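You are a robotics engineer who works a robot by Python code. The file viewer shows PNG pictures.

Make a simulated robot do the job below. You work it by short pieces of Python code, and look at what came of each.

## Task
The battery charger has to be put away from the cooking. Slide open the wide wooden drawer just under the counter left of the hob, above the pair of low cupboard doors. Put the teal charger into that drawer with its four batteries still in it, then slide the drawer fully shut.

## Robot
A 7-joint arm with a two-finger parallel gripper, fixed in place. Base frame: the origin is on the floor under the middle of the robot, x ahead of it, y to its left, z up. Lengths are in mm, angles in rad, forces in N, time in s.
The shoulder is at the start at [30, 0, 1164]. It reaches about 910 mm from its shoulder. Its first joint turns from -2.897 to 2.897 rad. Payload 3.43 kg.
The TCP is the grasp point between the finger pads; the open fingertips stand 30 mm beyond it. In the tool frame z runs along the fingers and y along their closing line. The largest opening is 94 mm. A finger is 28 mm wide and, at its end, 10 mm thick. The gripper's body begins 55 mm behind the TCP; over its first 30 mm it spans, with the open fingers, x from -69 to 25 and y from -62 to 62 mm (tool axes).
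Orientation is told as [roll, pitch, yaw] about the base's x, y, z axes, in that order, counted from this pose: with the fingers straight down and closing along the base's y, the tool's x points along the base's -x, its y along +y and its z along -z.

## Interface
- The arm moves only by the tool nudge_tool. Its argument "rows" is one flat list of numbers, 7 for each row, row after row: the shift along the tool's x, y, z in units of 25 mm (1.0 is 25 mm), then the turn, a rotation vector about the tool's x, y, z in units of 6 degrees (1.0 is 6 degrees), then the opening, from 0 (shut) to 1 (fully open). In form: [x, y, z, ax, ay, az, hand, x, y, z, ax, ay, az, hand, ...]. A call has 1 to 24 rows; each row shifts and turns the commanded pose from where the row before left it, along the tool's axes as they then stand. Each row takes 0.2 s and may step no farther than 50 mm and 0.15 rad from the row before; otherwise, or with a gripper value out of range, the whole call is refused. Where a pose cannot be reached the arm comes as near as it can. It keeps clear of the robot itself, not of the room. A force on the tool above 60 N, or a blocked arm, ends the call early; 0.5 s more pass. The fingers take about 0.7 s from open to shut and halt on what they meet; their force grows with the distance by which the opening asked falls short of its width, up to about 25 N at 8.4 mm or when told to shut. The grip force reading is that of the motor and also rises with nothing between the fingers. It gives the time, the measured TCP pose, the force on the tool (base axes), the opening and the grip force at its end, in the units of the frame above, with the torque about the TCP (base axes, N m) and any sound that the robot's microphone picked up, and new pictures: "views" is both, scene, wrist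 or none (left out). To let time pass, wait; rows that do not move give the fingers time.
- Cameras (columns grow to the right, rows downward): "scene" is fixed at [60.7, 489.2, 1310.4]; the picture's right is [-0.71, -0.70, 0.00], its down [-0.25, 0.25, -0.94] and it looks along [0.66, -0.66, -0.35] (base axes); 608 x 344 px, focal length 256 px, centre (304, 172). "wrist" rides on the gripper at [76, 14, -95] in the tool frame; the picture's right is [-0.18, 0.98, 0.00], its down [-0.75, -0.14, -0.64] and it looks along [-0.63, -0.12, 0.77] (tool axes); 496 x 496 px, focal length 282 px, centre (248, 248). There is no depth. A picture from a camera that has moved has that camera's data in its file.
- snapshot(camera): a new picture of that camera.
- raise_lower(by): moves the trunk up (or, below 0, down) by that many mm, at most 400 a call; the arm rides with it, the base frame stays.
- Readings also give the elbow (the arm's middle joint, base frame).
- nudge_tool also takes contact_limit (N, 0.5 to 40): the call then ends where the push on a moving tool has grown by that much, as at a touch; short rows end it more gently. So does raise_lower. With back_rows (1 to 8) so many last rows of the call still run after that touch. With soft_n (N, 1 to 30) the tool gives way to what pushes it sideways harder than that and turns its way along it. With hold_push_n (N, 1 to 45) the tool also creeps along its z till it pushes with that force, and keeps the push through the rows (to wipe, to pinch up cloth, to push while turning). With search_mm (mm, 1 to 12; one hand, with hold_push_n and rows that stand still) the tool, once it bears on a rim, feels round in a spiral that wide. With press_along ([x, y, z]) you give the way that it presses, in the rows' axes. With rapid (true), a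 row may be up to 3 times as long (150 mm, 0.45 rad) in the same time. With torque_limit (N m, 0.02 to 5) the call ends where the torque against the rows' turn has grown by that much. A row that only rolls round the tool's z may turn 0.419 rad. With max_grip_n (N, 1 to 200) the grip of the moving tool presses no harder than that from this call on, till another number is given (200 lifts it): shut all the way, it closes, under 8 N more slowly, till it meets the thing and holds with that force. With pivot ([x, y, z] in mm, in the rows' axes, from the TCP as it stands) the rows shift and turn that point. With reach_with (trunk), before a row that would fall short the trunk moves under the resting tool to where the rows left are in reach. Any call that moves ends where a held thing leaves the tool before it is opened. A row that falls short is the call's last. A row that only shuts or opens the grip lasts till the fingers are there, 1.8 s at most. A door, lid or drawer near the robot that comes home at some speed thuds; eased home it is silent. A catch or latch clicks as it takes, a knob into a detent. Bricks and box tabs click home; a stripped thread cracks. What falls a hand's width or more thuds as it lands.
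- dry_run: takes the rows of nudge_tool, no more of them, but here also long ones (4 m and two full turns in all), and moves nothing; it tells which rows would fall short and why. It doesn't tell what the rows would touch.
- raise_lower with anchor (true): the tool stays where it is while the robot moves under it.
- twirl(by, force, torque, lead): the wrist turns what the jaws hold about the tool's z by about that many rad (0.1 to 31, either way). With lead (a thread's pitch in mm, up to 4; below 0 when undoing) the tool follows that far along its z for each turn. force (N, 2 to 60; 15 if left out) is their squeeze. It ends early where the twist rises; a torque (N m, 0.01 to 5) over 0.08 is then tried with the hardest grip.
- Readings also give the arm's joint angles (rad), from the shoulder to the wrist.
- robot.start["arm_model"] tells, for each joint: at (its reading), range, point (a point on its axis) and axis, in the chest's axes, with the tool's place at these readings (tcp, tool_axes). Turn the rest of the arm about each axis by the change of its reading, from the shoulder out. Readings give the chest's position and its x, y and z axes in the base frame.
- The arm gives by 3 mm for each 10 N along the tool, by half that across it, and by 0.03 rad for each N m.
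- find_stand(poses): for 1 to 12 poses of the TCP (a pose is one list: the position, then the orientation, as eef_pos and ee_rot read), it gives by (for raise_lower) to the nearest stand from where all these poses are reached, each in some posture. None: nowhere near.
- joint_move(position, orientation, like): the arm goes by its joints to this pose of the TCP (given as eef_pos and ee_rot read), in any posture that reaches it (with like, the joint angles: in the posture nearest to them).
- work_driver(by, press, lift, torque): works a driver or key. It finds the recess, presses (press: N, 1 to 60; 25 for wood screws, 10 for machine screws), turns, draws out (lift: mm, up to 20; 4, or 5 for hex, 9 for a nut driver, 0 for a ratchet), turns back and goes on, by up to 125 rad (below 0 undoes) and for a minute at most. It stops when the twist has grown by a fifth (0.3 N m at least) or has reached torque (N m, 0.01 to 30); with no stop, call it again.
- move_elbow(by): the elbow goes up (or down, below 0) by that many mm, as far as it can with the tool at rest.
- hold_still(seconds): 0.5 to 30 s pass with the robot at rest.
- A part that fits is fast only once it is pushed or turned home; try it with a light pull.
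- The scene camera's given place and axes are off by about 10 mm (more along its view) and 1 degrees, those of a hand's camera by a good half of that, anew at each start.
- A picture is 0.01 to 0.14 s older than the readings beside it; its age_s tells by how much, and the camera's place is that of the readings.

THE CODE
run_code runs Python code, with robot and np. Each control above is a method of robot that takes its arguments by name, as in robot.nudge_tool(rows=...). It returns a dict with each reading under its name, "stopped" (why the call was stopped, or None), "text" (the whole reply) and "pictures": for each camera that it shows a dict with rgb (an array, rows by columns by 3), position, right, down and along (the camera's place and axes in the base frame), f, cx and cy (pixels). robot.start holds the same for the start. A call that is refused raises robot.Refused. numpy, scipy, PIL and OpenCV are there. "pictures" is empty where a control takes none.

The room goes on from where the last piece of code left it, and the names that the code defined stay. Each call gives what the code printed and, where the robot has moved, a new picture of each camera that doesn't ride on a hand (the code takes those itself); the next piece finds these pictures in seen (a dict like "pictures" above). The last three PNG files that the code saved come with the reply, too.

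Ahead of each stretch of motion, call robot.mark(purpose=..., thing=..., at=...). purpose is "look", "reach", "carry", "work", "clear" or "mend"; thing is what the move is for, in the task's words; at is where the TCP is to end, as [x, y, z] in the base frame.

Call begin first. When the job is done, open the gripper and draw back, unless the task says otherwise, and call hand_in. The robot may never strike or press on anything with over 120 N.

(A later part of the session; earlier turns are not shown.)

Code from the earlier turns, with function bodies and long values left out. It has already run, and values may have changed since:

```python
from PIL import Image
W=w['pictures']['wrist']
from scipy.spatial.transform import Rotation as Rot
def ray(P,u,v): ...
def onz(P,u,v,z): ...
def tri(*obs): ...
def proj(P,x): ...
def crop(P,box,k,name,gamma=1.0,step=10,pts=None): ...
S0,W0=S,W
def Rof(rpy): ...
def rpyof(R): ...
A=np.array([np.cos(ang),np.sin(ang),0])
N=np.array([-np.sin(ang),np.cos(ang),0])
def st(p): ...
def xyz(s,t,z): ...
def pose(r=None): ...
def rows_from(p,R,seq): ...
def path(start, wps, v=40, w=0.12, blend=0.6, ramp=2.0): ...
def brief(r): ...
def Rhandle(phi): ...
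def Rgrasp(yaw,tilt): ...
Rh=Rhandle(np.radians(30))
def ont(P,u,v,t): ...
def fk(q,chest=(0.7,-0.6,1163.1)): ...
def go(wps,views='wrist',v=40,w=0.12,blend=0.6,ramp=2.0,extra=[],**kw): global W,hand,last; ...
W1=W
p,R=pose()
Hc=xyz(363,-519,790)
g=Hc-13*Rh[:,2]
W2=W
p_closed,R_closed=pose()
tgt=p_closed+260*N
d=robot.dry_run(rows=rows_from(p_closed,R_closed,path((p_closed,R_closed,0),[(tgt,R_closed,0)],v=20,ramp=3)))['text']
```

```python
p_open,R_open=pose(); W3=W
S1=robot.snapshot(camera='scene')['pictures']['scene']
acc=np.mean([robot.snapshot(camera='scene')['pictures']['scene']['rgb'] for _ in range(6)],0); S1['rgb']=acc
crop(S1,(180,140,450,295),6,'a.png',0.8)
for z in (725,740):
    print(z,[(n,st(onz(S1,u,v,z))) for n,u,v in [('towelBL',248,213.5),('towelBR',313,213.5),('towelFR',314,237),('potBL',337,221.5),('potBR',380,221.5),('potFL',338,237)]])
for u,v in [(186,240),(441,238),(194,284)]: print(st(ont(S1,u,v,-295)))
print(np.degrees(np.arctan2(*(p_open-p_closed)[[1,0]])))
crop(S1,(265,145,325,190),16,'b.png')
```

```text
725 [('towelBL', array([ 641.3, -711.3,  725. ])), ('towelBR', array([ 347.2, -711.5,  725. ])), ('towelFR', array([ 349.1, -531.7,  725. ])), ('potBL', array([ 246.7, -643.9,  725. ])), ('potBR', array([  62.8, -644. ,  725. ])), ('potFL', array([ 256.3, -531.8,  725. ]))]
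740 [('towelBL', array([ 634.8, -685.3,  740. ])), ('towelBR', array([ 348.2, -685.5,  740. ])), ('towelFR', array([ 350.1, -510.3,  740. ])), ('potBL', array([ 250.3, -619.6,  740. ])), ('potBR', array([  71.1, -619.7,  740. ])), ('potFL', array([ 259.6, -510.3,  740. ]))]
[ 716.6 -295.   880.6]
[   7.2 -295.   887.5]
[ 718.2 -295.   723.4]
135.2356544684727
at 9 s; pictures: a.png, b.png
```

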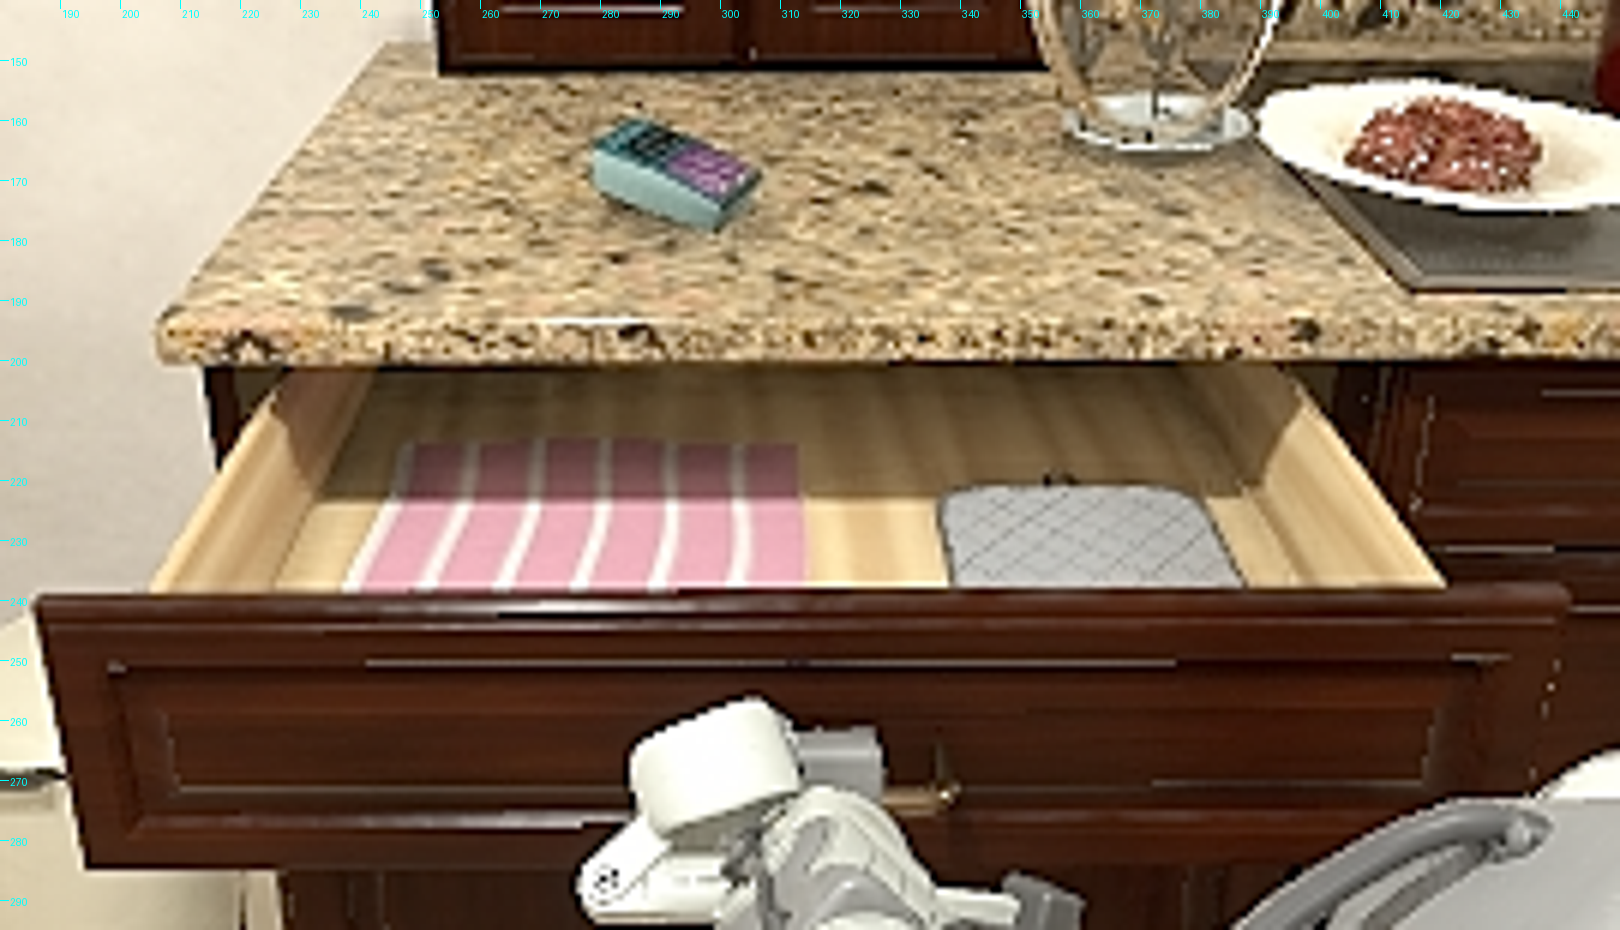

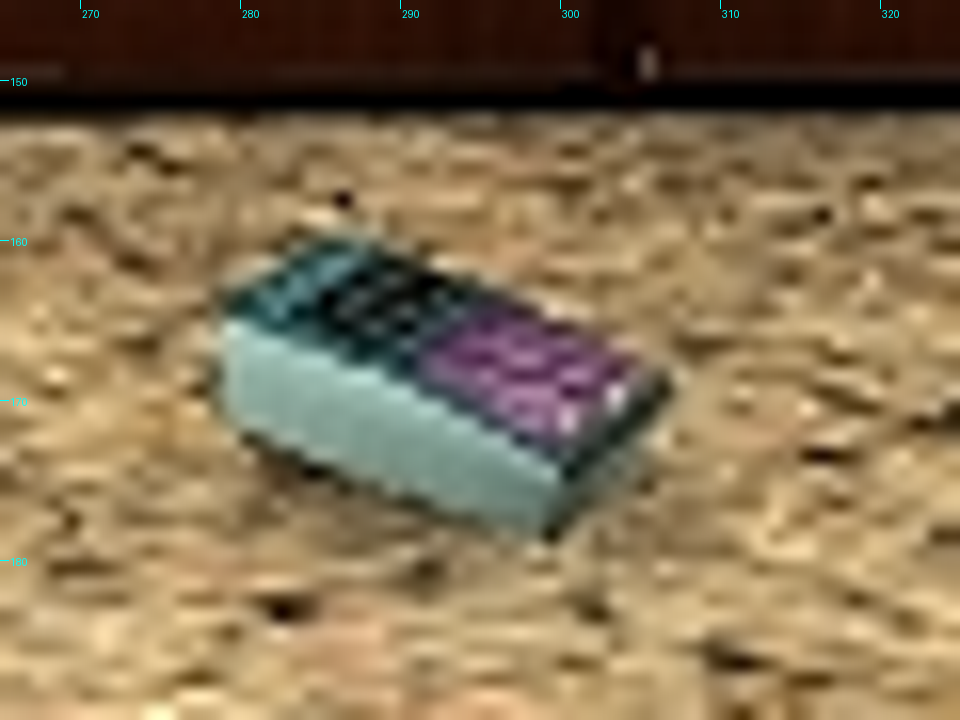

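```python
p,R=pose()
def ontool(P,u,v,zt,p,R):
    o,d=ray(P,u,v);o=R.T@(o-p);d=R.T@d;return (o+d*(zt-o[2])/d[2]).round()
for zt in (-85,-110,-130):
    print(zt,[ontool(S1,u,v-2,zt,p,R) for u,v in [(306,257),(286,265),(292,280),(313,272),(277,287),(360,290)]])
print([proj(S1,p+R@np.array(q)).round() for q in [(25,-52,-55),(25,-52,-85),(76,14,-95)]], proj(S1,Hc+p_open-p_closed-68*A))
Rv=Rof([-0.25,-0.2,0.70]); pv=xyz(375,-390,1000)
Rg=Rgrasp(10,45); pg=np.array([808,-203,950.]); ppre=pg-110*Rg[:,2]+[0,0,10]
wp1=[(p-45*R[:,2],R,.5),(xyz(365,-225,930),Rof([-0.8,-0.05,0.77]),.6),(pv,Rv,.9)]
seq=path((p,R,.5),wp1);print(len(seq))
print(robot.dry_run(rows=rows_from(p,R,seq+[(ppre,Rg,1),(pg,Rg,1)]))['text'])
```

```text
-85 [array([-21., -67., -85.]), array([-70., -49., -85.]), array([-55., -14., -85.]), array([ -4., -32., -85.]), array([-91.,   2., -85.]), array([108.,   9., -85.])]
-110 [array([ -21.,  -71., -110.]), array([ -68.,  -53., -110.]), array([ -54.,  -20., -110.]), array([  -5.,  -37., -110.]), array([ -89.,   -4., -110.]), array([ 103.,    2., -110.])]
-130 [array([ -21.,  -74., -130.]), array([ -67.,  -57., -130.]), array([ -53.,  -25., -130.]), array([  -6.,  -42., -130.]), array([ -87.,  -10., -130.]), array([  99.,   -3., -130.])]
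[array([324., 259.]), array([325., 262.]), array([347., 291.])] [338.07170916 274.46519361]
11
every row is in reach
at 9 s; pictures: scene
```

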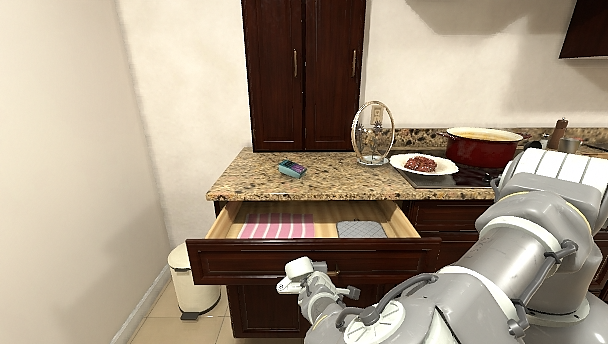

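```python
def handpts(h):
    o=47*h
    L=[(x,sg*(o+y),z) for x in(-14,14) for sg in(-1,1) for y,z in[(0,30),(10,30),(0,10),(16,10),(0,-20),(20,-20),(22,-50)]]
    L+=[(x,y,z) for x in(-69,25) for y in(-72,62) for z in(-55,-110)]
    L+=[(x,y,z) for x,z in[(70,-85),(90,-82),(115,-105),(100,-130)] for y in(-8,38)]
    L+=[(60*np.cos(a),60*np.sin(a),z) for a in np.arange(8)*np.pi/4 for z in(-160,-205,-250)]
    return np.array(L,float)
def boxd(X,lo,hi): return np.linalg.norm(np.maximum(0,np.maximum(np.array(lo)-X,X-np.array(hi))),axis=1).min()
def clear(seq,d=258,ex=None):
    B={'front':((0,-572+d,715),(722,-548+d,882)),'bar':((290,-550+d,784),(436,-513+d,796)),'counter':((-900,-1200,872),(750,-528,916))}
    for q,Q,h in seq:
        X=handpts(h)
        if ex is not None: X=np.r_[X,ex]
        X=q+X@Q.T; X=np.c_[X@A,X@N,X[:,2]]
        print(st(q),{k:round(boxd(X,*b)) for k,b in B.items()},'minz',X[:,2].min().round())
p,R=pose()
wp1=[(p-52*R[:,2],R,.4),(xyz(365,-222,935),Rof([-0.8,-0.05,0.77]),.5),(pv,Rv,1)]
seq=path((p,R,.4),wp1,v=35,blend=.5); clear(seq)
```

```text
[ 360.8 -242.7  801.2] {'front': 7, 'bar': 6, 'counter': 252} minz 761.0
[ 361.  -221.7  814.9] {'front': 28, 'bar': 17, 'counter': 270} minz 775.0
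[ 361.7 -209.2  840.6] {'front': 40, 'bar': 33, 'counter': 279} minz 800.0
[ 362.8 -212.9  874.1] {'front': 35, 'bar': 51, 'counter': 273} minz 831.0
[ 364.1 -218.4  908. ] {'front': 41, 'bar': 76, 'counter': 266} minz 863.0
[ 365.5 -232.1  935.4] {'front': 52, 'bar': 97, 'counter': 251} minz 889.0
[ 367.3 -261.1  950.1] {'front': 42, 'bar': 105, 'counter': 220} minz 901.0
[ 369.2 -293.3  962.6] {'front': 35, 'bar': 117, 'counter': 187} minz 913.0
[ 371.2 -325.5  975.1] {'front': 43, 'bar': 129, 'counter': 156} minz 925.0
[ 373.1 -357.8  987.5] {'front': 58, 'bar': 146, 'counter': 126} minz 939.0
[ 374.5 -381.9  996.9] {'front': 72, 'bar': 161, 'counter': 107} minz 951.0
[ 375. -390. 1000.] {'front': 78, 'bar': 167, 'counter': 101} minz 955.0
at 9 s; pictures: none, as the robot has not moved
```

```python
robot.mark(purpose='clear',thing='drawer handle',at=list(wp1[0][0]))
last=robot.nudge_tool(rows=[0,0,0,0,0,0,.4]); hand=.4; brief(last)
robot.mark(purpose='reach',thing='teal charger',at=list(pg))
r=go(wp1,v=35,blend=.5); W4=W
```

```text
{'stopped': None, 'time': 10.9, 'eef_pos': [432.2, 76.2, 796.4], 'ee_rot': [-1.049, 0.009, 0.78], 'ft_force': [0.3, -0.3, 0.2], 'moment': [0.03, 0.0, 0.0], 'opening': 37.8, 'gripper_force': 0.0, 'joint angles': [-1.497, 1.674, -0.829, 2.026, -0.305, 0.096, 0.824], 'elbow': [83.2, 354.7, 1100.3], 'chest position': [-0.9, 0.5, 1162.1]} st [ 360.8 -249.8  796.4]
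12 rows
time: 13.9
eef_pos: [539.5, -14.2, 999.9]
ee_rot: [-0.248, -0.207, 0.703]
ft_force: [0.2, 0.0, 0.2]
moment: [0.0, -0.02, 0.01]
opening: 91.8
gripper_force: 0.1
joint angles: [0.154, 0.565, 0.185, 1.983, -0.508, 0.318, -0.225]
elbow: [253.1, -29.8, 1448.0]
joints allow a turn about the tool's z of: [4.712, -3.316]
trunk travel left (down, up): [-172.0, 418.0]
chest position: [-0.8, 0.3, 1161.9]
chest axes: [[1.0, 0.0, -0.0002], [0.0, 1.0, 0.0], [0.0002, 0.0, 1.0]]
st [ 373.5 -389.6  999.9]
at 14 s; pictures: scene, w.png
```

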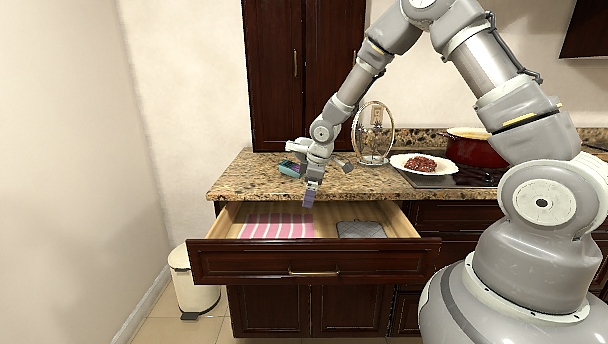

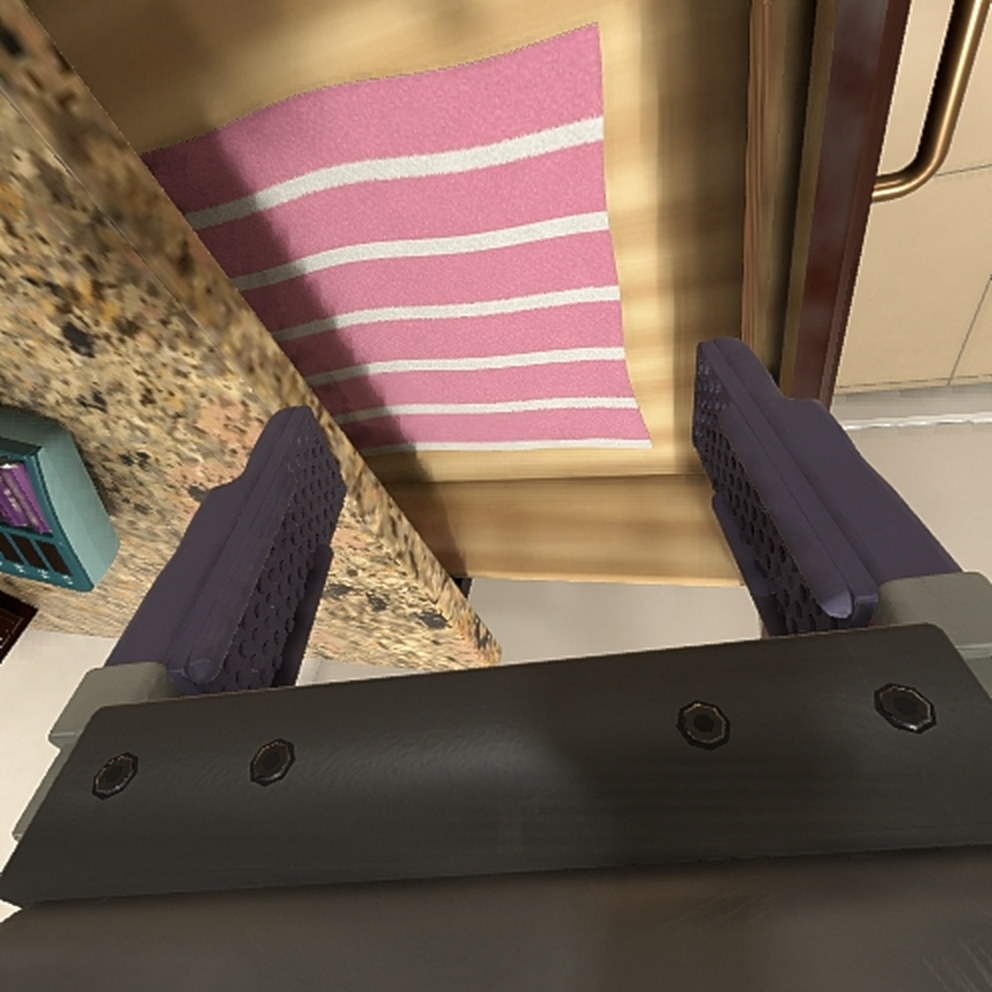

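```python
for z in (730,745,760):
    print(z,[(n,st(onz(W4,u/2,v/2,z))[:2]) for n,u,v in [('towFR',598,22),('towFL',652,447),('towR',145,153),('towL',365,453),('wallb1',400,484),('wallb2',700,474),('str1',190,222),('str2',240,283),('str3',280,336)]])
    print('   ',[(n,st(onz(S1,u,v,z))[:2]) for n,u,v in [('towR',314,232),('towL',238.5,234),('wallb',227,234),('str1',303.7,230),('str2',291.7,230),('str3',279.5,230)]])
print('inner wall top',[ (z,st(onz(W4,380,20,z)),st(onz(W4,374,160,z))) for z in (830,850)])
print('front top',[st(onz(W4,u/2,v/2,880)) for u,v in [(840,10),(910,10),(800,380),(835,380)]])
print('counter edge',[st(onz(W4,u/2,v/2,895)) for u,v in [(22,0),(140,153),(310,390),(495,645)]])
crop(W4,(0,190,90,310),9,'a.png')
```

```text
730 [('towFR', array([ 361.5, -391.9])), ('towFL', array([ 665.3, -397.1])), ('towR', array([ 350.9, -686.9])), ('towL', array([ 649. , -685.5])), ('wallb1', array([ 702.3, -670. ])), ('wallb2', array([ 705.4, -359. ])), ('str1', array([ 397. , -691.2])), ('str2', array([ 447.4, -686.8])), ('str3', array([ 498.6, -685.5]))]
    [('towR', array([ 348.2, -558. ])), ('towL', array([ 643.7, -544.2])), ('wallb', array([ 688.6, -544.2])), ('str1', array([ 389., -572.])), ('str2', array([ 437.1, -572. ])), ('str3', array([ 486. , -571.9]))]
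745 [('towFR', array([ 358.1, -389.9])), ('towFL', array([ 648.6, -394.8])), ('towR', array([ 348., -672.])), ('towL', array([ 633.1, -670.6])), ('wallb1', array([ 684. , -655.8])), ('wallb2', array([ 686.9, -358.4])), ('str1', array([ 392. , -676.1])), ('str2', array([ 440.3, -671.8])), ('str3', array([ 489.2, -670.6]))]
    [('towR', array([ 349.2, -535.7])), ('towL', array([ 637.1, -522.3])), ('wallb', array([ 680.8, -522.3])), ('str1', array([ 388.9, -549.3])), ('str2', array([ 435.8, -549.3])), ('str3', array([ 483.4, -549.3]))]
760 [('towFR', array([ 354.8, -387.8])), ('towFL', array([ 631.9, -392.6])), ('towR', array([ 345.1, -657. ])), ('towL', array([ 617.1, -655.7])), ('wallb1', array([ 665.7, -641.6])), ('wallb2', array([ 668.5, -357.8])), ('str1', array([ 387.1, -661. ])), ('str2', array([ 433.1, -656.9])), ('str3', array([ 479.8, -655.7]))]
    [('towR', array([ 350.2, -513.4])), ('towL', array([ 630.4, -500.3])), ('wallb', array([ 673. , -500.3])), ('str1', array([ 388.9, -526.7])), ('str2', array([ 434.5, -526.6])), ('str3', array([ 480.9, -526.6]))]
inner wall top [(830, array([ 357.6, -328.1,  830. ]), array([ 468.1, -329.3,  830. ])), (850, array([ 351.5, -329.5,  850. ]), array([ 453. , -330.7,  850. ]))]
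front top [array([ 341.1, -313.7,  880. ]), array([ 345.3, -298.4,  880. ]), array([ 463. , -312.6,  880. ]), array([ 464.7, -300.1,  880. ])]
counter edge [array([ 276.4, -526.1,  895. ]), array([ 318.4, -524.4,  895. ]), array([ 426.7, -526.7,  895. ]), array([ 730.3, -531.2,  895. ])]
at 14 s; pictures: a.png
```

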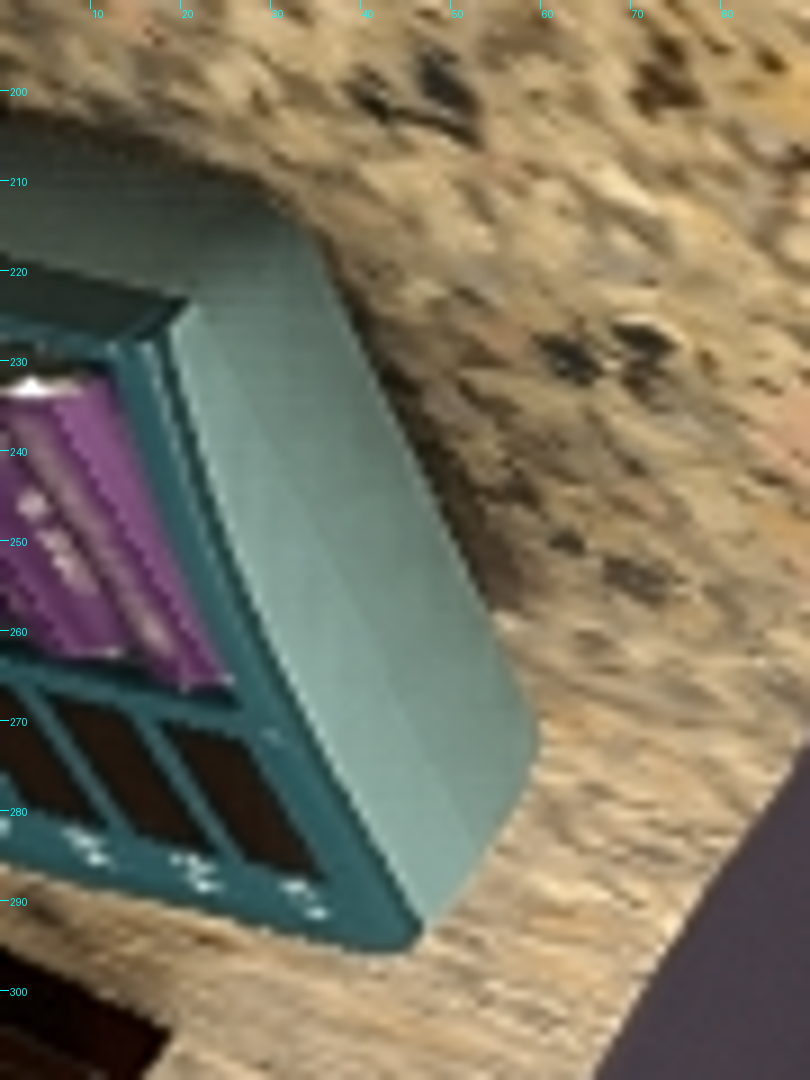

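```python
for n,obs in [('NLtop',[(W4,21,223),(W0,306.5,310),(S0,299.8,175)]),('NLbot',[(W4,32,212),(W0,304,304.5),(S0,299.3,178.6)]),('FLtop',[(W4,46.5,294),(S0,278.7,164.3)]),('FLbot',[(W4,60,272),(S0,279.5,171.5)]),('spot1',[(W4,39,170.5),(W0,310,275.5),(S0,301.8,182.8)]),('spot2',[(W4,67,229),(W0,338,304.5),(S0,291.8,180.8)])]:
    print(n,tri(*obs),tri(*obs[:2]))
for z in (912,916,920):
    a=onz(W4,36,217,z);b=onz(W4,54,256,z);c=onz(W4,0,202,z);d=onz(W4,27,210,z)
    print(z,a.round(),b.round(),np.degrees(np.arctan2(*(b-a)[[1,0]])),np.degrees(np.arctan2(*(d-c)[[1,0]]))-90)
for P,u,v,z in [(W4,(0,218),(21,223),938),(W4,(0,286),(38,295.5),955),(W0,(277,318.5),(306,308.8),938)]:
    c=onz(P,*u,z);d=onz(P,*v,z);print(c.round(),d.round(),np.degrees(np.arctan2(*(d-c)[[1,0]]))-90)
```

```text
NLtop (array([ 751.7, -180.9,  937.7]), [0.4, 4.4, 4.7]) (array([ 754.7, -181. ,  938.7]), [2.0, 2.0])
NLbot (array([ 757.4, -183.1,  919.4]), [0.6, 4.1, 4.5]) (array([ 761.6, -183.2,  919.4]), [1.7, 1.7])
FLtop (array([ 835.8, -145.8,  970.4]), [3.1, 3.1]) (array([ 835.8, -145.8,  970.4]), [3.1, 3.1])
FLbot (array([ 834. , -146.8,  939.9]), [3.9, 3.9]) (array([ 834. , -146.8,  939.9]), [3.9, 3.9])
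spot1 (array([ 703.6, -166.1,  908.9]), [10.4, 8.9, 15.6]) (array([ 680.9, -166.2,  918.6]), [0.2, 0.2])
spot2 (array([ 735.9, -127.2,  937.1]), [11.3, 13.0, 8.0]) (array([ 719.2, -127.6,  951.5]), [10.3, 10.3])
912 [ 781. -186.  912.] [ 875. -176.  912.] 6.229335715994929 13.299342958124925
916 [ 773. -183.  916.] [ 864. -173.  916.] 6.229335715994904 13.29934295812501
920 [ 764. -179.  920.] [ 853. -170.  920.] 6.229335715994905 13.299342958124853
[ 759. -202.  938.] [ 752. -181.  938.] 19.63803951339922
[ 949. -234.  955.] [ 932. -180.  955.] 18.241664245045
[ 776. -242.  938.] [ 755. -181.  938.] 19.251422063689077
at 14 s; pictures: none, as the robot has not moved
```

```python
def onplane(P,u,v,p0,n):
    o,d=ray(P,u,v); return o+d*((np.array(p0)-o)@n)/(d@n)
yw=np.radians(19);E1=np.array([np.cos(yw),np.sin(yw),0]);E2=np.array([-np.sin(yw),np.cos(yw),0])
for P,L in [(W4,[(21,223),(33,213),(46.5,294),(60,272)]),(S0,[(299.8,175),(299.3,178.6),(278.7,164.3),(279.5,171.5)])]:
    print([onplane(P,u,v,(754,-180,938),E2).round() for u,v in L])
Rg=Rgrasp(19,45); pg=np.array([800,-199,957.]); ppre=pg-110*Rg[:,2]
p,R=pose(); seq=path((p,R,1),[(ppre,Rg,1)]); clear(seq)
d=robot.dry_run(rows=rows_from(p,R,seq+[(pg,Rg,1)]))['text'];print(d)
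if 'every row' in d:
    robot.mark(purpose='reach',thing='teal charger',at=list(pg))
    r=go([(ppre,Rg,1)]); W5=W
```

```text
[array([ 752., -181.,  938.]), array([ 754., -180.,  922.]), array([ 844., -149.,  971.]), array([ 842., -150.,  941.])]
[array([ 749., -182.,  934.]), array([ 751., -181.,  918.]), array([ 842., -150.,  965.]), array([ 839., -151.,  933.])]
[ 373.  -398.3 1001. ] {'front': 82, 'bar': 170, 'counter': 96} minz 956.0
[ 371.6 -424.7 1004.3] {'front': 100, 'bar': 184, 'counter': 81} minz 960.0
[ 369.8 -459.9 1008.6] {'front': 128, 'bar': 207, 'counter': 72} minz 965.0
[ 367.9 -495.  1013. ] {'front': 159, 'bar': 233, 'counter': 72} minz 971.0
[ 366.  -530.1 1017.4] {'front': 192, 'bar': 262, 'counter': 72} minz 977.0
[ 364.2 -565.  1021.7] {'front': 224, 'bar': 292, 'counter': 68} minz 983.0
[ 362.3 -600.1 1026.1] {'front': 247, 'bar': 324, 'counter': 73} minz 989.0
[ 360.4 -635.3 1030.4] {'front': 269, 'bar': 345, 'counter': 80} minz 996.0
[ 359.  -661.7 1033.7] {'front': 287, 'bar': 360, 'counter': 86} minz 1002.0
[ 358.6 -670.4 1034.8] {'front': 293, 'bar': 365, 'counter': 88} minz 1004.0
every row is in reach
10 rows
time: 17.4
eef_pos: [725.5, -225.0, 1035.4]
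ee_rot: [0.003, -0.784, 0.322]
ft_force: [1.0, 0.4, 0.7]
moment: [0.01, 0.01, 0.0]
opening: 91.8
gripper_force: 0.0
joint angles: [0.864, 1.127, 0.829, 1.197, -0.258, 0.452, -0.752]
elbow: [273.9, -241.3, 1296.3]
joints allow a turn about the tool's z of: [4.538, -2.793]
trunk travel left (down, up): [-172.0, 418.0]
chest position: [-0.7, 0.1, 1161.9]
chest axes: [[1.0, 0.0, -0.0002], [0.0, 1.0, 0.0001], [0.0002, -0.0001, 1.0]]
st [ 357.4 -670.2 1035.4]
at 17 s; pictures: scene, w.png
```

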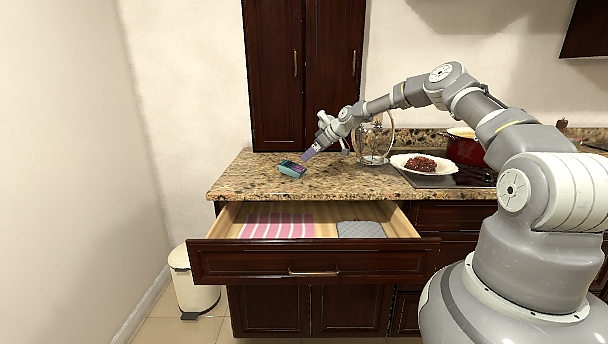

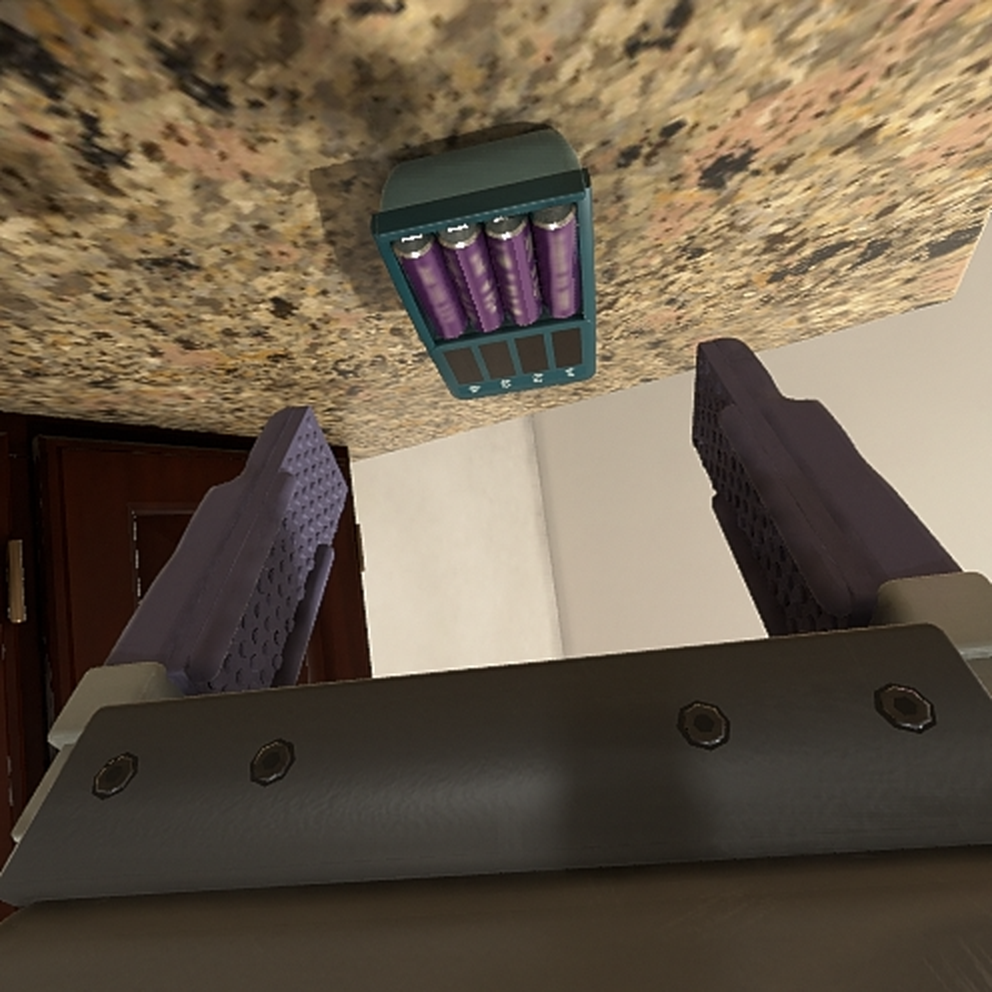

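```python
crop(W5,(170,50,320,210),7,'a.png',0.7)
crop(W0,(265,260,350,335),12,'b.png',0.8)
crop(W5,(120,150,400,290),5,'c.png',0.6)
```

```text
at 17 s; pictures: a.png, b.png, c.png
```

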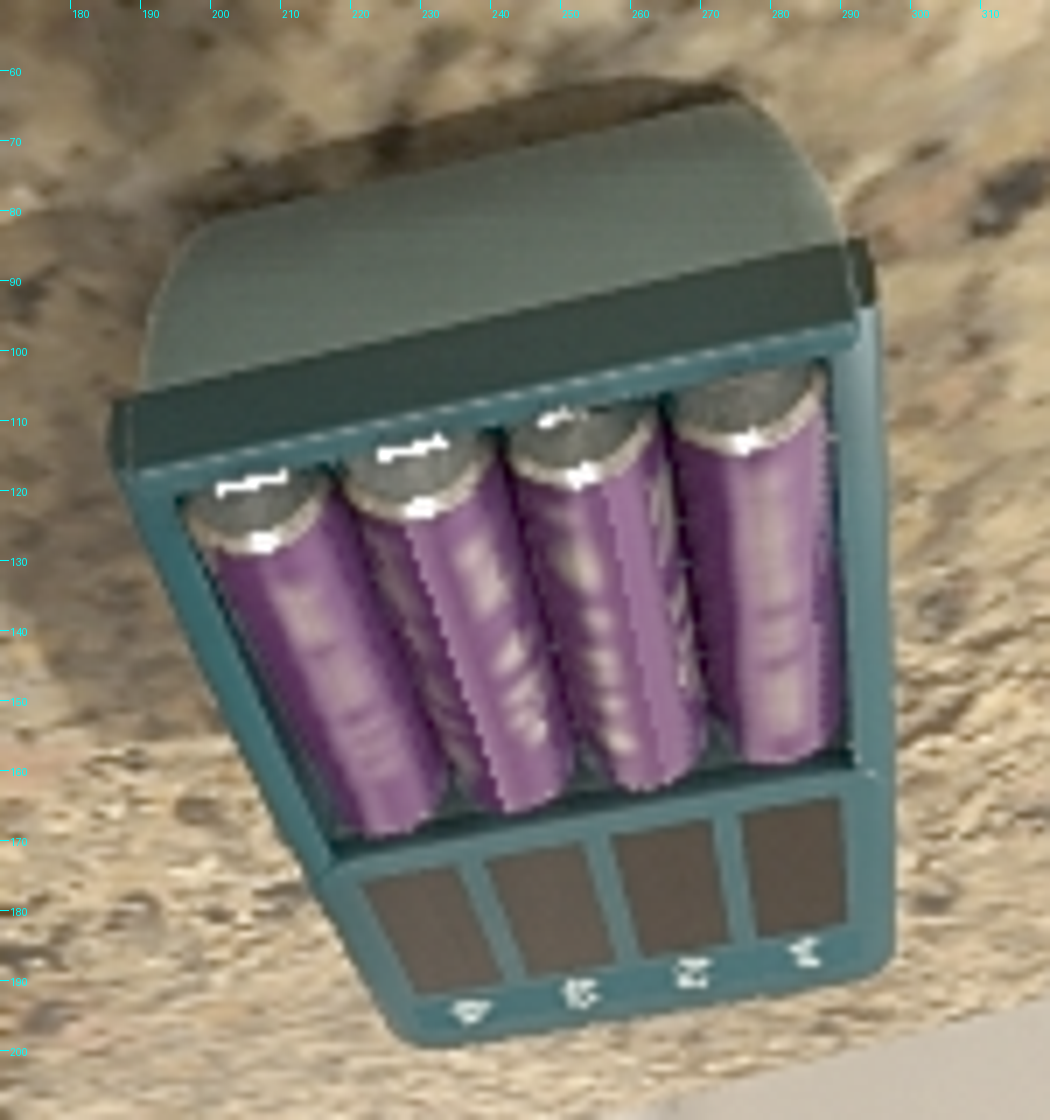

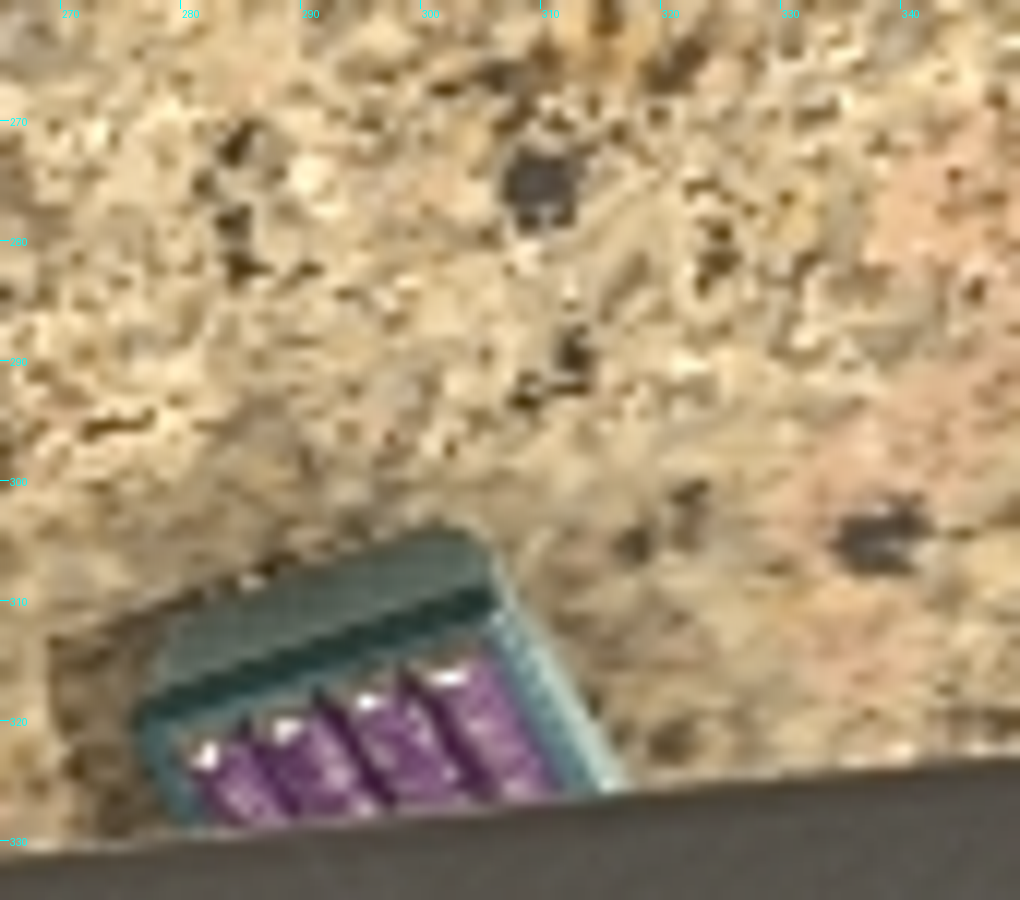

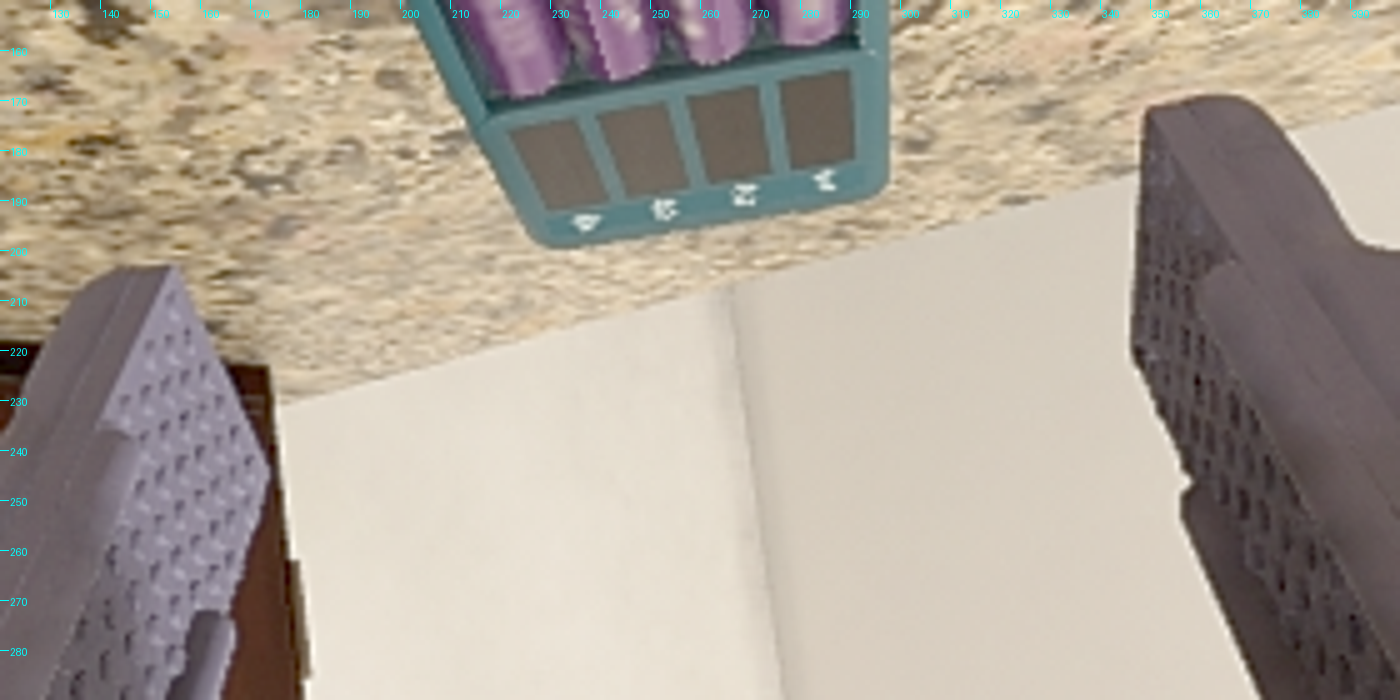

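```python
from scipy.optimize import least_squares
OBS={'NL':[(W5,293.5,84.3),(W4,21,223),(W0,306,308)],
'NR':[(W5,186,107.5),(W0,276.5,318.5)],
'd1':[(W5,285,186),(W4,34,290)],'d2':[(W5,268.8,188.8),(W4,21.8,287)],'d3':[(W5,253,191.8),(W4,9.8,284)],
'w1a':[(W5,290,163.7),(W4,26.5,272.3)],'w1b':[(W5,291,181.3),(W4,36.3,287.7)],'w1c':[(W5,275.5,166.5),(W4,17.3,269.8)],
'bayN':[(W5,288,101),(W4,12,230.5)],'bayF':[(W5,292,159.7),(W4,27,268.5)],
'sp3':[(W5,315,78),(W0,318,305.3),(W4,40.5,201)],
'sp4':[(W5,335,67),(W0,322.3,302),(W4,48.5,199.5)],
'sp2':[(W5,362,84),(W0,338,304.7),(W4,67,229.5)],
'sp1':[(W4,39,170.5),(W0,310,275.5)],
'hRc':[(W0,298.5,192.5),(W1,231,46)],'hRf':[(W0,287.5,207),(W1,204,51),(W2,180,65)],
}
p5,R5=pose()
def adj(P,c):
    B=np.c_[P['right'],P['down'],P['along']]; B2=B@Rot.from_rotvec(c[3:6]).as_matrix()
    Q=dict(P);Q['position']=P['position']+B@c[:3];Q['right'],Q['down'],Q['along']=B2.T;return Q
names=list(OBS); X0=np.array([tri(*OBS[n])[0] for n in names])
FT=[((1,-1),(154.5,203)),((-1,-1),(174,244.5)),((1,1),(348.5,171.5)),((-1,1),(346.3,221))]
def res(x):
    c=x[:6];fw,fo,fz=x[6:9];X=x[9:].reshape(-1,3);r=list(c[:3]/4)+list(c[3:]/0.007)+[(fw-13)/2,(fo-47)/2,(fz-30)/1.5]
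    for n,Xi in zip(names,X):
        for P,u,v in OBS[n]: r+=list((proj(adj(P,c),Xi)-(u,v))/1.2)
    for (a,b),uv in FT: r+=list((proj(adj(W5,c),p5+R5@np.array([a*fw,b*fo,fz]))-uv)/1.2)
    return np.array(r)
sol=least_squares(res,np.r_[np.zeros(6),13,47,30,X0.ravel()],loss='soft_l1'); cw=sol.x[:6]
print(sol.x[:9].round(3),np.sqrt(np.mean(res(sol.x)**2)))
X=dict(zip(names,sol.x[9:].reshape(-1,3)))
for n,x0 in zip(names,X0): print(n,x0,X[n].round(1),np.round([(X[n]-X['NL'])@E1,(X[n]-X['NL'])@E2],1))
Wc=adj(W5,cw)
for a,b,z in [((293.5,84.3),(186,107.5),X['NL'][2]),((290,163.7),(221,175.7),X['w1a'][2]),((291,181.3),(229.5,192.3),X['w1b'][2]),((297.3,161),(214.7,175),X['w1a'][2]-2)]:
    a=onz(Wc,*a,z);b=onz(Wc,*b,z);print(((a+b)/2).round(1),np.linalg.norm(a-b).round(1),np.degrees(np.arctan2(*(a-b)[[1,0]]))-90)
print([onplane(adj(W4,cw),u,v,X['NL'],E2).round() for u,v in [(21,223),(33,213),(46.5,294),(60,272),(47,241)]])
```

```text
[-2.7620e+00 -2.3970e+00  1.0720e+00 -8.0000e-03  1.0000e-03 -3.0000e-03
  1.3719e+01  4.6926e+01  2.8372e+01] 3.4829755368741866
NL [ 749.9 -180.   940.1] [ 752.8 -181.8  939.6] [0. 0.]
NR [ 765.2 -242.2  945.7] [ 776.3 -244.3  938.7] [  1.9 -66.7]
d1 [ 837.4 -160.7  973.8] [ 840.4 -162.7  973.4] [ 89.1 -10.4]
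d2 [ 841.6 -174.6  973.9] [ 844.8 -176.6  973.6] [ 88.7 -25. ]
d3 [ 845.9 -188.3  974.1] [ 849.3 -190.3  973.9] [ 88.5 -39.4]
w1a [ 803.2 -167.1  967.4] [ 805.9 -169.1  966.8] [54.4 -5.3]
w1b [ 829.3 -157.7  972.6] [ 832.2 -159.7  972.2] [82.3 -4.9]
w1c [ 807.7 -177.4  967. ] [ 810.6 -179.5  966.5] [ 55.4 -16.6]
bayN [ 753.6 -183.   948.9] [ 756.1 -185.3  948.1] [ 2.  -4.3]
bayF [ 798.2 -167.1  965.6] [ 801.3 -169.   965.2] [50.  -3.7]
sp3 [ 742.1 -165.   932. ] [ 753.9 -166.7  934.4] [ 5.9 13.9]
sp4 [ 733.7 -156.5  931.6] [ 745.  -158.2  934.2] [ 0.4 24.8]
sp2 [ 744.4 -131.2  939.4] [ 751.2 -137.8  939.9] [12.8 42.2]
sp1 [ 680.9 -166.2  918.6] [ 684.2 -168.4  918. ] [-60.5  35. ]
hRc [ 577.2 -162.3  785.9] [ 580.1 -165.   787.3] [-157.8   72.2]
hRf [ 605.5 -187.8  787. ] [ 607.5 -190.3  788.7] [-140.1   39.3]
[ 763.8 -213.   939.6] 66.3 19.16778797136952
[ 813.6 -195.4  966.8] 54.5 18.28155723585394
[ 840.5 -185.9  972.2] 54.8 20.57792637686623
[ 815.3 -194.4  964.8] 65.7 17.50776393278788
[array([ 753., -182.,  939.]), array([ 756., -181.,  923.]), array([ 846., -150.,  973.]), array([ 843., -151.,  943.]), array([ 794., -168.,  930.])]
at 17 s; pictures: none, as the robot has not moved
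```

```python
OBS['sp3']=[(W5,315,78),(W0,318,305.3),(W4,63.3,229.5)];OBS['sp4']=[(W5,335,67),(W0,322.3,302),(W4,71,229.5)];OBS['sp2']=OBS['sp2'][:2]
X0=np.array([tri(*OBS[n])[0] for n in names])
sol=least_squares(res,np.r_[np.zeros(6),13,47,30,X0.ravel()],loss='soft_l1'); cw=sol.x[:6]
np.set_printoptions(suppress=True)
print(sol.x[:9].round(3),np.sqrt(np.mean(res(sol.x)**2)))
X=dict(zip(names,sol.x[9:].reshape(-1,3)))
for n,x0 in zip(names,X0): print(n,x0,X[n].round(1),np.round([(X[n]-X['NL'])@E1,(X[n]-X['NL'])@E2],1))
Cn=(X['NL']+X['NR'])/2
for q in [(21,223),(33,213),(46.5,294),(60,272),(47,241),(31,262)]:
    x=onplane(adj(W4,cw),*q,X['NL'],E2); print('side',round((x-Cn)@E1),round(x[2]))
print('pg',(pg-Cn)@E1,(pg-Cn)@E2,pg[2], 'now',(p5-Cn)@E2)
```

```text
[-3.331 -2.546  0.445 -0.005  0.004 -0.003 13.893 47.455 29.643] 0.28648154370072476
NL [ 749.9 -180.   940.1] [ 751.8 -181.7  938.7] [0. 0.]
NR [ 765.2 -242.2  945.7] [ 782.4 -243.9  933.3] [  8.7 -68.7]
d1 [ 837.4 -160.7  973.8] [ 839.2 -162.4  972.3] [ 88.9 -10.2]
d2 [ 841.6 -174.6  973.9] [ 843.6 -176.4  972.4] [ 88.5 -24.8]
d3 [ 845.9 -188.3  974.1] [ 848.2 -190.1  972.7] [ 88.4 -39.3]
w1a [ 803.2 -167.1  967.4] [ 804.9 -169.   965.8] [54.3 -5.2]
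w1b [ 829.3 -157.7  972.6] [ 831.  -159.5  971.1] [82.1 -4.8]
w1c [ 807.7 -177.4  967. ] [ 809.5 -179.3  965.5] [ 55.3 -16.5]
bayN [ 753.6 -183.   948.9] [ 755.2 -185.2  947.2] [ 2.  -4.4]
bayF [ 798.2 -167.1  965.6] [ 800.2 -168.9  964.2] [49.9 -3.6]
sp3 [ 771.9 -153.   919.4] [ 773.6 -154.6  917.9] [29.4 18.6]
sp4 [ 761.3 -143.8  920.4] [ 762.7 -145.4  918.6] [22.1 30.8]
sp2 [ 776.6 -113.1  920.8] [ 781.8 -112.3  916. ] [50.9 55.8]
sp1 [ 680.9 -166.2  918.6] [ 680.2 -167.1  919.1] [-63.   37.1]
hRc [ 577.2 -162.3  785.9] [ 576.5 -163.4  788.9] [-159.8   74.4]
hRf [ 605.5 -187.8  787. ] [ 603.8 -188.6  789.9] [-142.2   41.7]
side -5 938
side -2 922
side 94 971
side 91 941
side 39 929
side 39 958
pg 35.58383237203742 2.3437918958794177 957.0 now 2.0151364373553555
at 17 s; pictures: none, as the robot has not moved
```

```python
pg=X['NL']+32*E1-32.3*E2; pg[2]=956
print(pg)
robot.mark(purpose='reach',thing='teal charger',at=list(pg))
r=go([(pg,Rg,1)],v=25); W6=W
```

```text
[ 792.58431514 -201.84917424  956.        ]
7 rows
time: 19.6
eef_pos: [792.5, -201.3, 954.5]
ee_rot: [0.003, -0.79, 0.333]
ft_force: [-0.4, -0.3, -0.7]
moment: [-0.01, 0.0, -0.02]
opening: 91.8
gripper_force: 0.1
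joint angles: [0.649, 1.401, 0.806, 0.784, -0.276, 0.531, -0.819]
elbow: [336.3, -198.8, 1198.7]
joints allow a turn about the tool's z of: [4.363, -2.443]
trunk travel left (down, up): [-172.0, 418.0]
chest position: [-0.7, 0.1, 1161.9]
chest axes: [[1.0, 0.0, -0.0003], [0.0, 1.0, 0.0001], [0.0003, -0.0001, 1.0]]
st [ 421.7 -700.5  954.5]
at 20 s; pictures: scene, w.png
```

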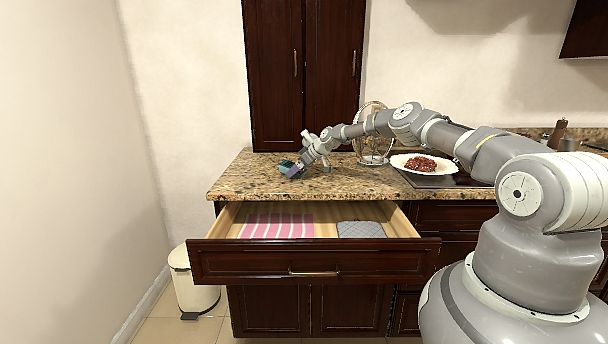

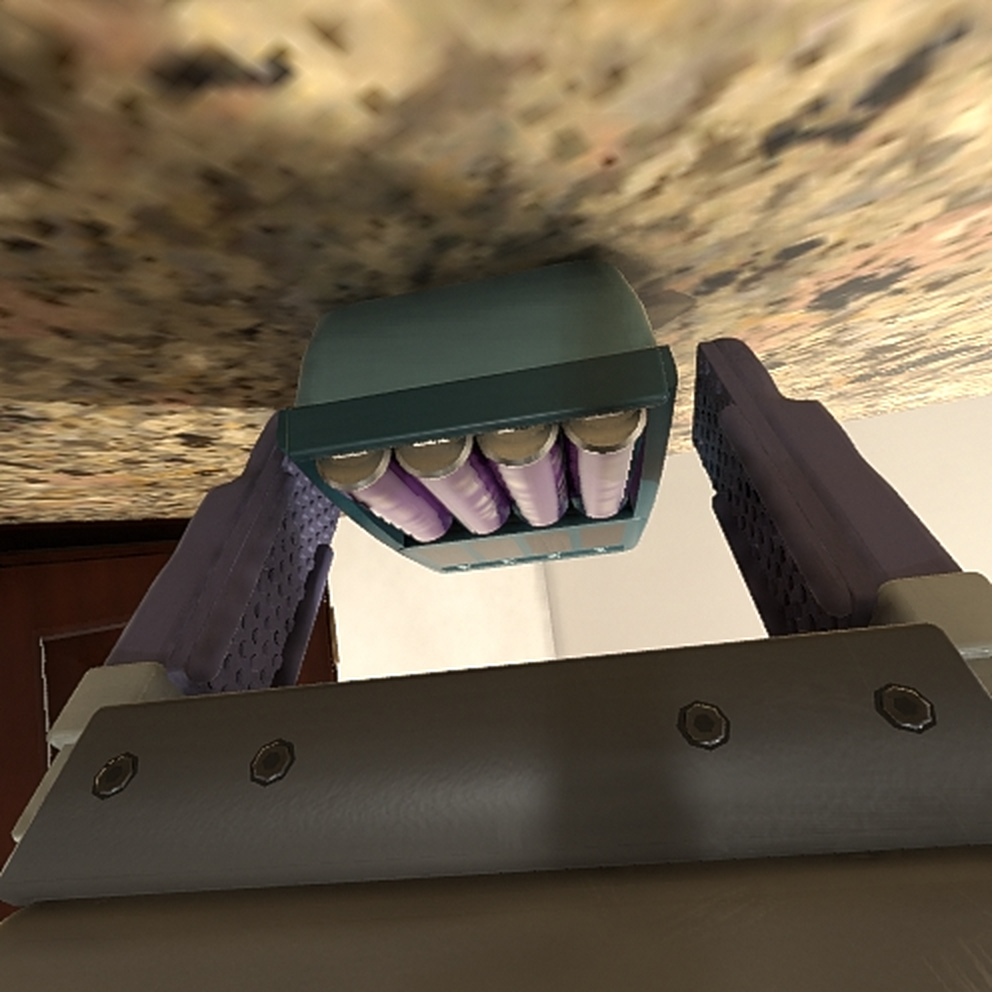

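```python
p6,R6=pose()
for a,b in [((293.5,84.3),(334,173)),((186,107.5),(139.5,205.5))]:
    x,e=tri((adj(W5,cw),*a),(adj(W6,cw),*b)); print(x,e,(R6.T@(x-p6)).round(1))
r=last=robot.nudge_tool(rows=[0,0,0,0,0,0,0],views='wrist',max_grip_n=25); hand=0; print(r['text'])
W7=W=r['pictures']['wrist']; Image.fromarray(W['rgb']).resize((992,992),Image.LANCZOS).save('w.png')
```

```text
[ 756.2 -179.2  935.5] [0.4, 0.4] [32.6 32.8 -5.8]
[ 780.9 -243.7  934.4] [0.3, 0.3] [ 31.7 -36.3  -3.6]
time: 20.7
eef_pos: [792.4, -201.1, 954.6]
ee_rot: [0.007, -0.791, 0.327]
ft_force: [-1.5, 0.3, 1.1]
mean force: [-0.14, -0.14, 0.67]
moment: [0.06, 0.0, 0.02]
opening: 72.6
gripper_force: 25.4
joint angles: [0.649, 1.4, 0.806, 0.784, -0.276, 0.531, -0.815]
elbow: [336.3, -198.8, 1198.7]
joints allow a turn about the tool's z of: [4.363, -2.443]
trunk travel left (down, up): [-172.0, 418.0]
chest position: [-0.8, 0.1, 1161.9]
chest axes: [[1.0, 0.0, -0.0002], [0.0, 1.0, 0.0001], [0.0002, -0.0001, 1.0]]
at 21 s; pictures: scene, w.png
```

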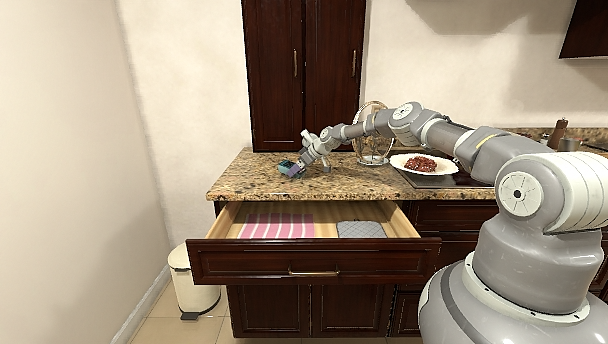

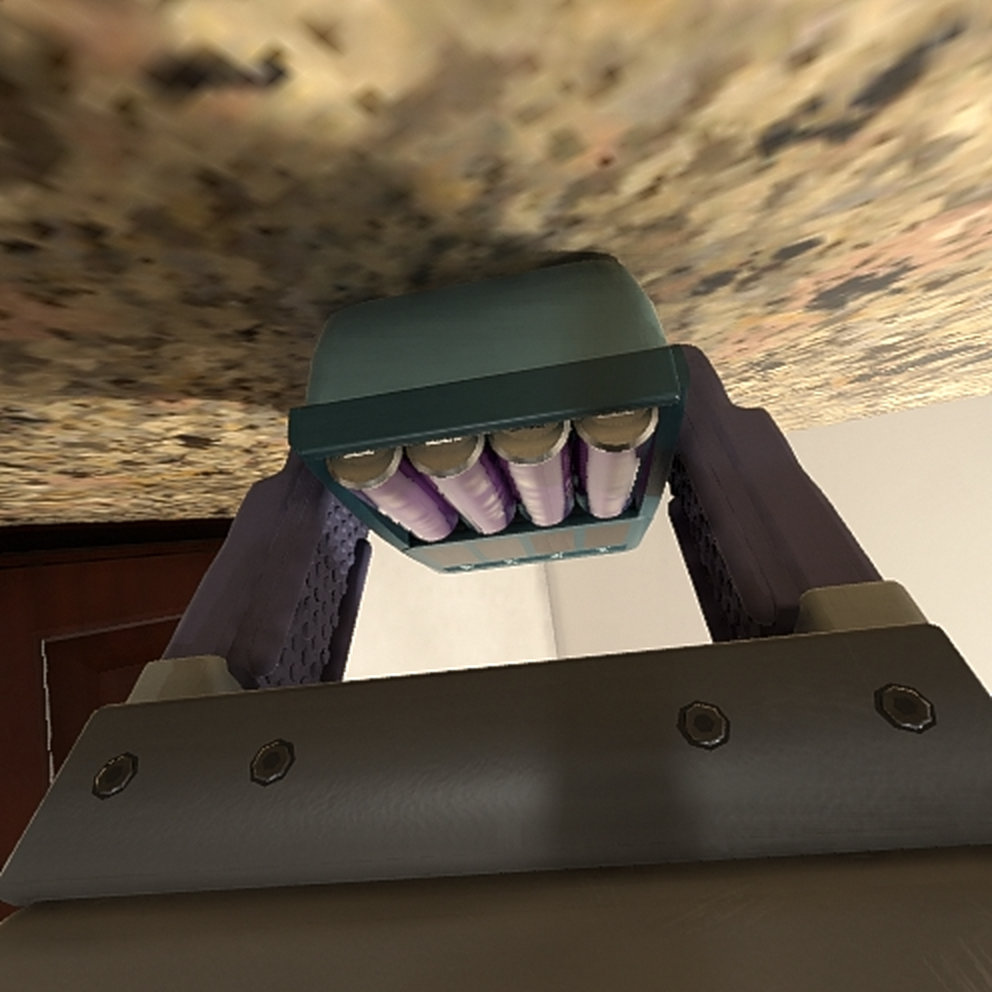

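```python
p7,R7=pose()
Rp=Rgrasp(45,45); pl=xyz(485,-427,752+36); pab=xyz(485,-427,1000)
robot.mark(purpose='carry',thing='teal charger',at=list(pl))
r=go([(p7+[-8,3,50],Rg,0)],v=18); W8=W
```

```text
5 rows
time: 22.1
eef_pos: [785.0, -197.7, 1004.6]
ee_rot: [-0.011, -0.783, 0.343]
ft_force: [0.5, 0.5, -2.0]
moment: [0.01, 0.04, 0.01]
opening: 72.6
gripper_force: 25.1
joint angles: [0.672, 1.276, 0.778, 0.894, -0.269, 0.531, -0.75]
elbow: [325.7, -201.6, 1244.4]
joints allow a turn about the tool's z of: [4.363, -2.618]
trunk travel left (down, up): [-172.0, 418.0]
chest position: [-0.5, 0.1, 1161.9]
chest axes: [[1.0, 0.0, -0.0004], [0.0, 1.0, 0.0002], [0.0004, -0.0002, 1.0]]
st [ 418.9 -692.7 1004.6]
at 22 s; pictures: scene, w.png
```

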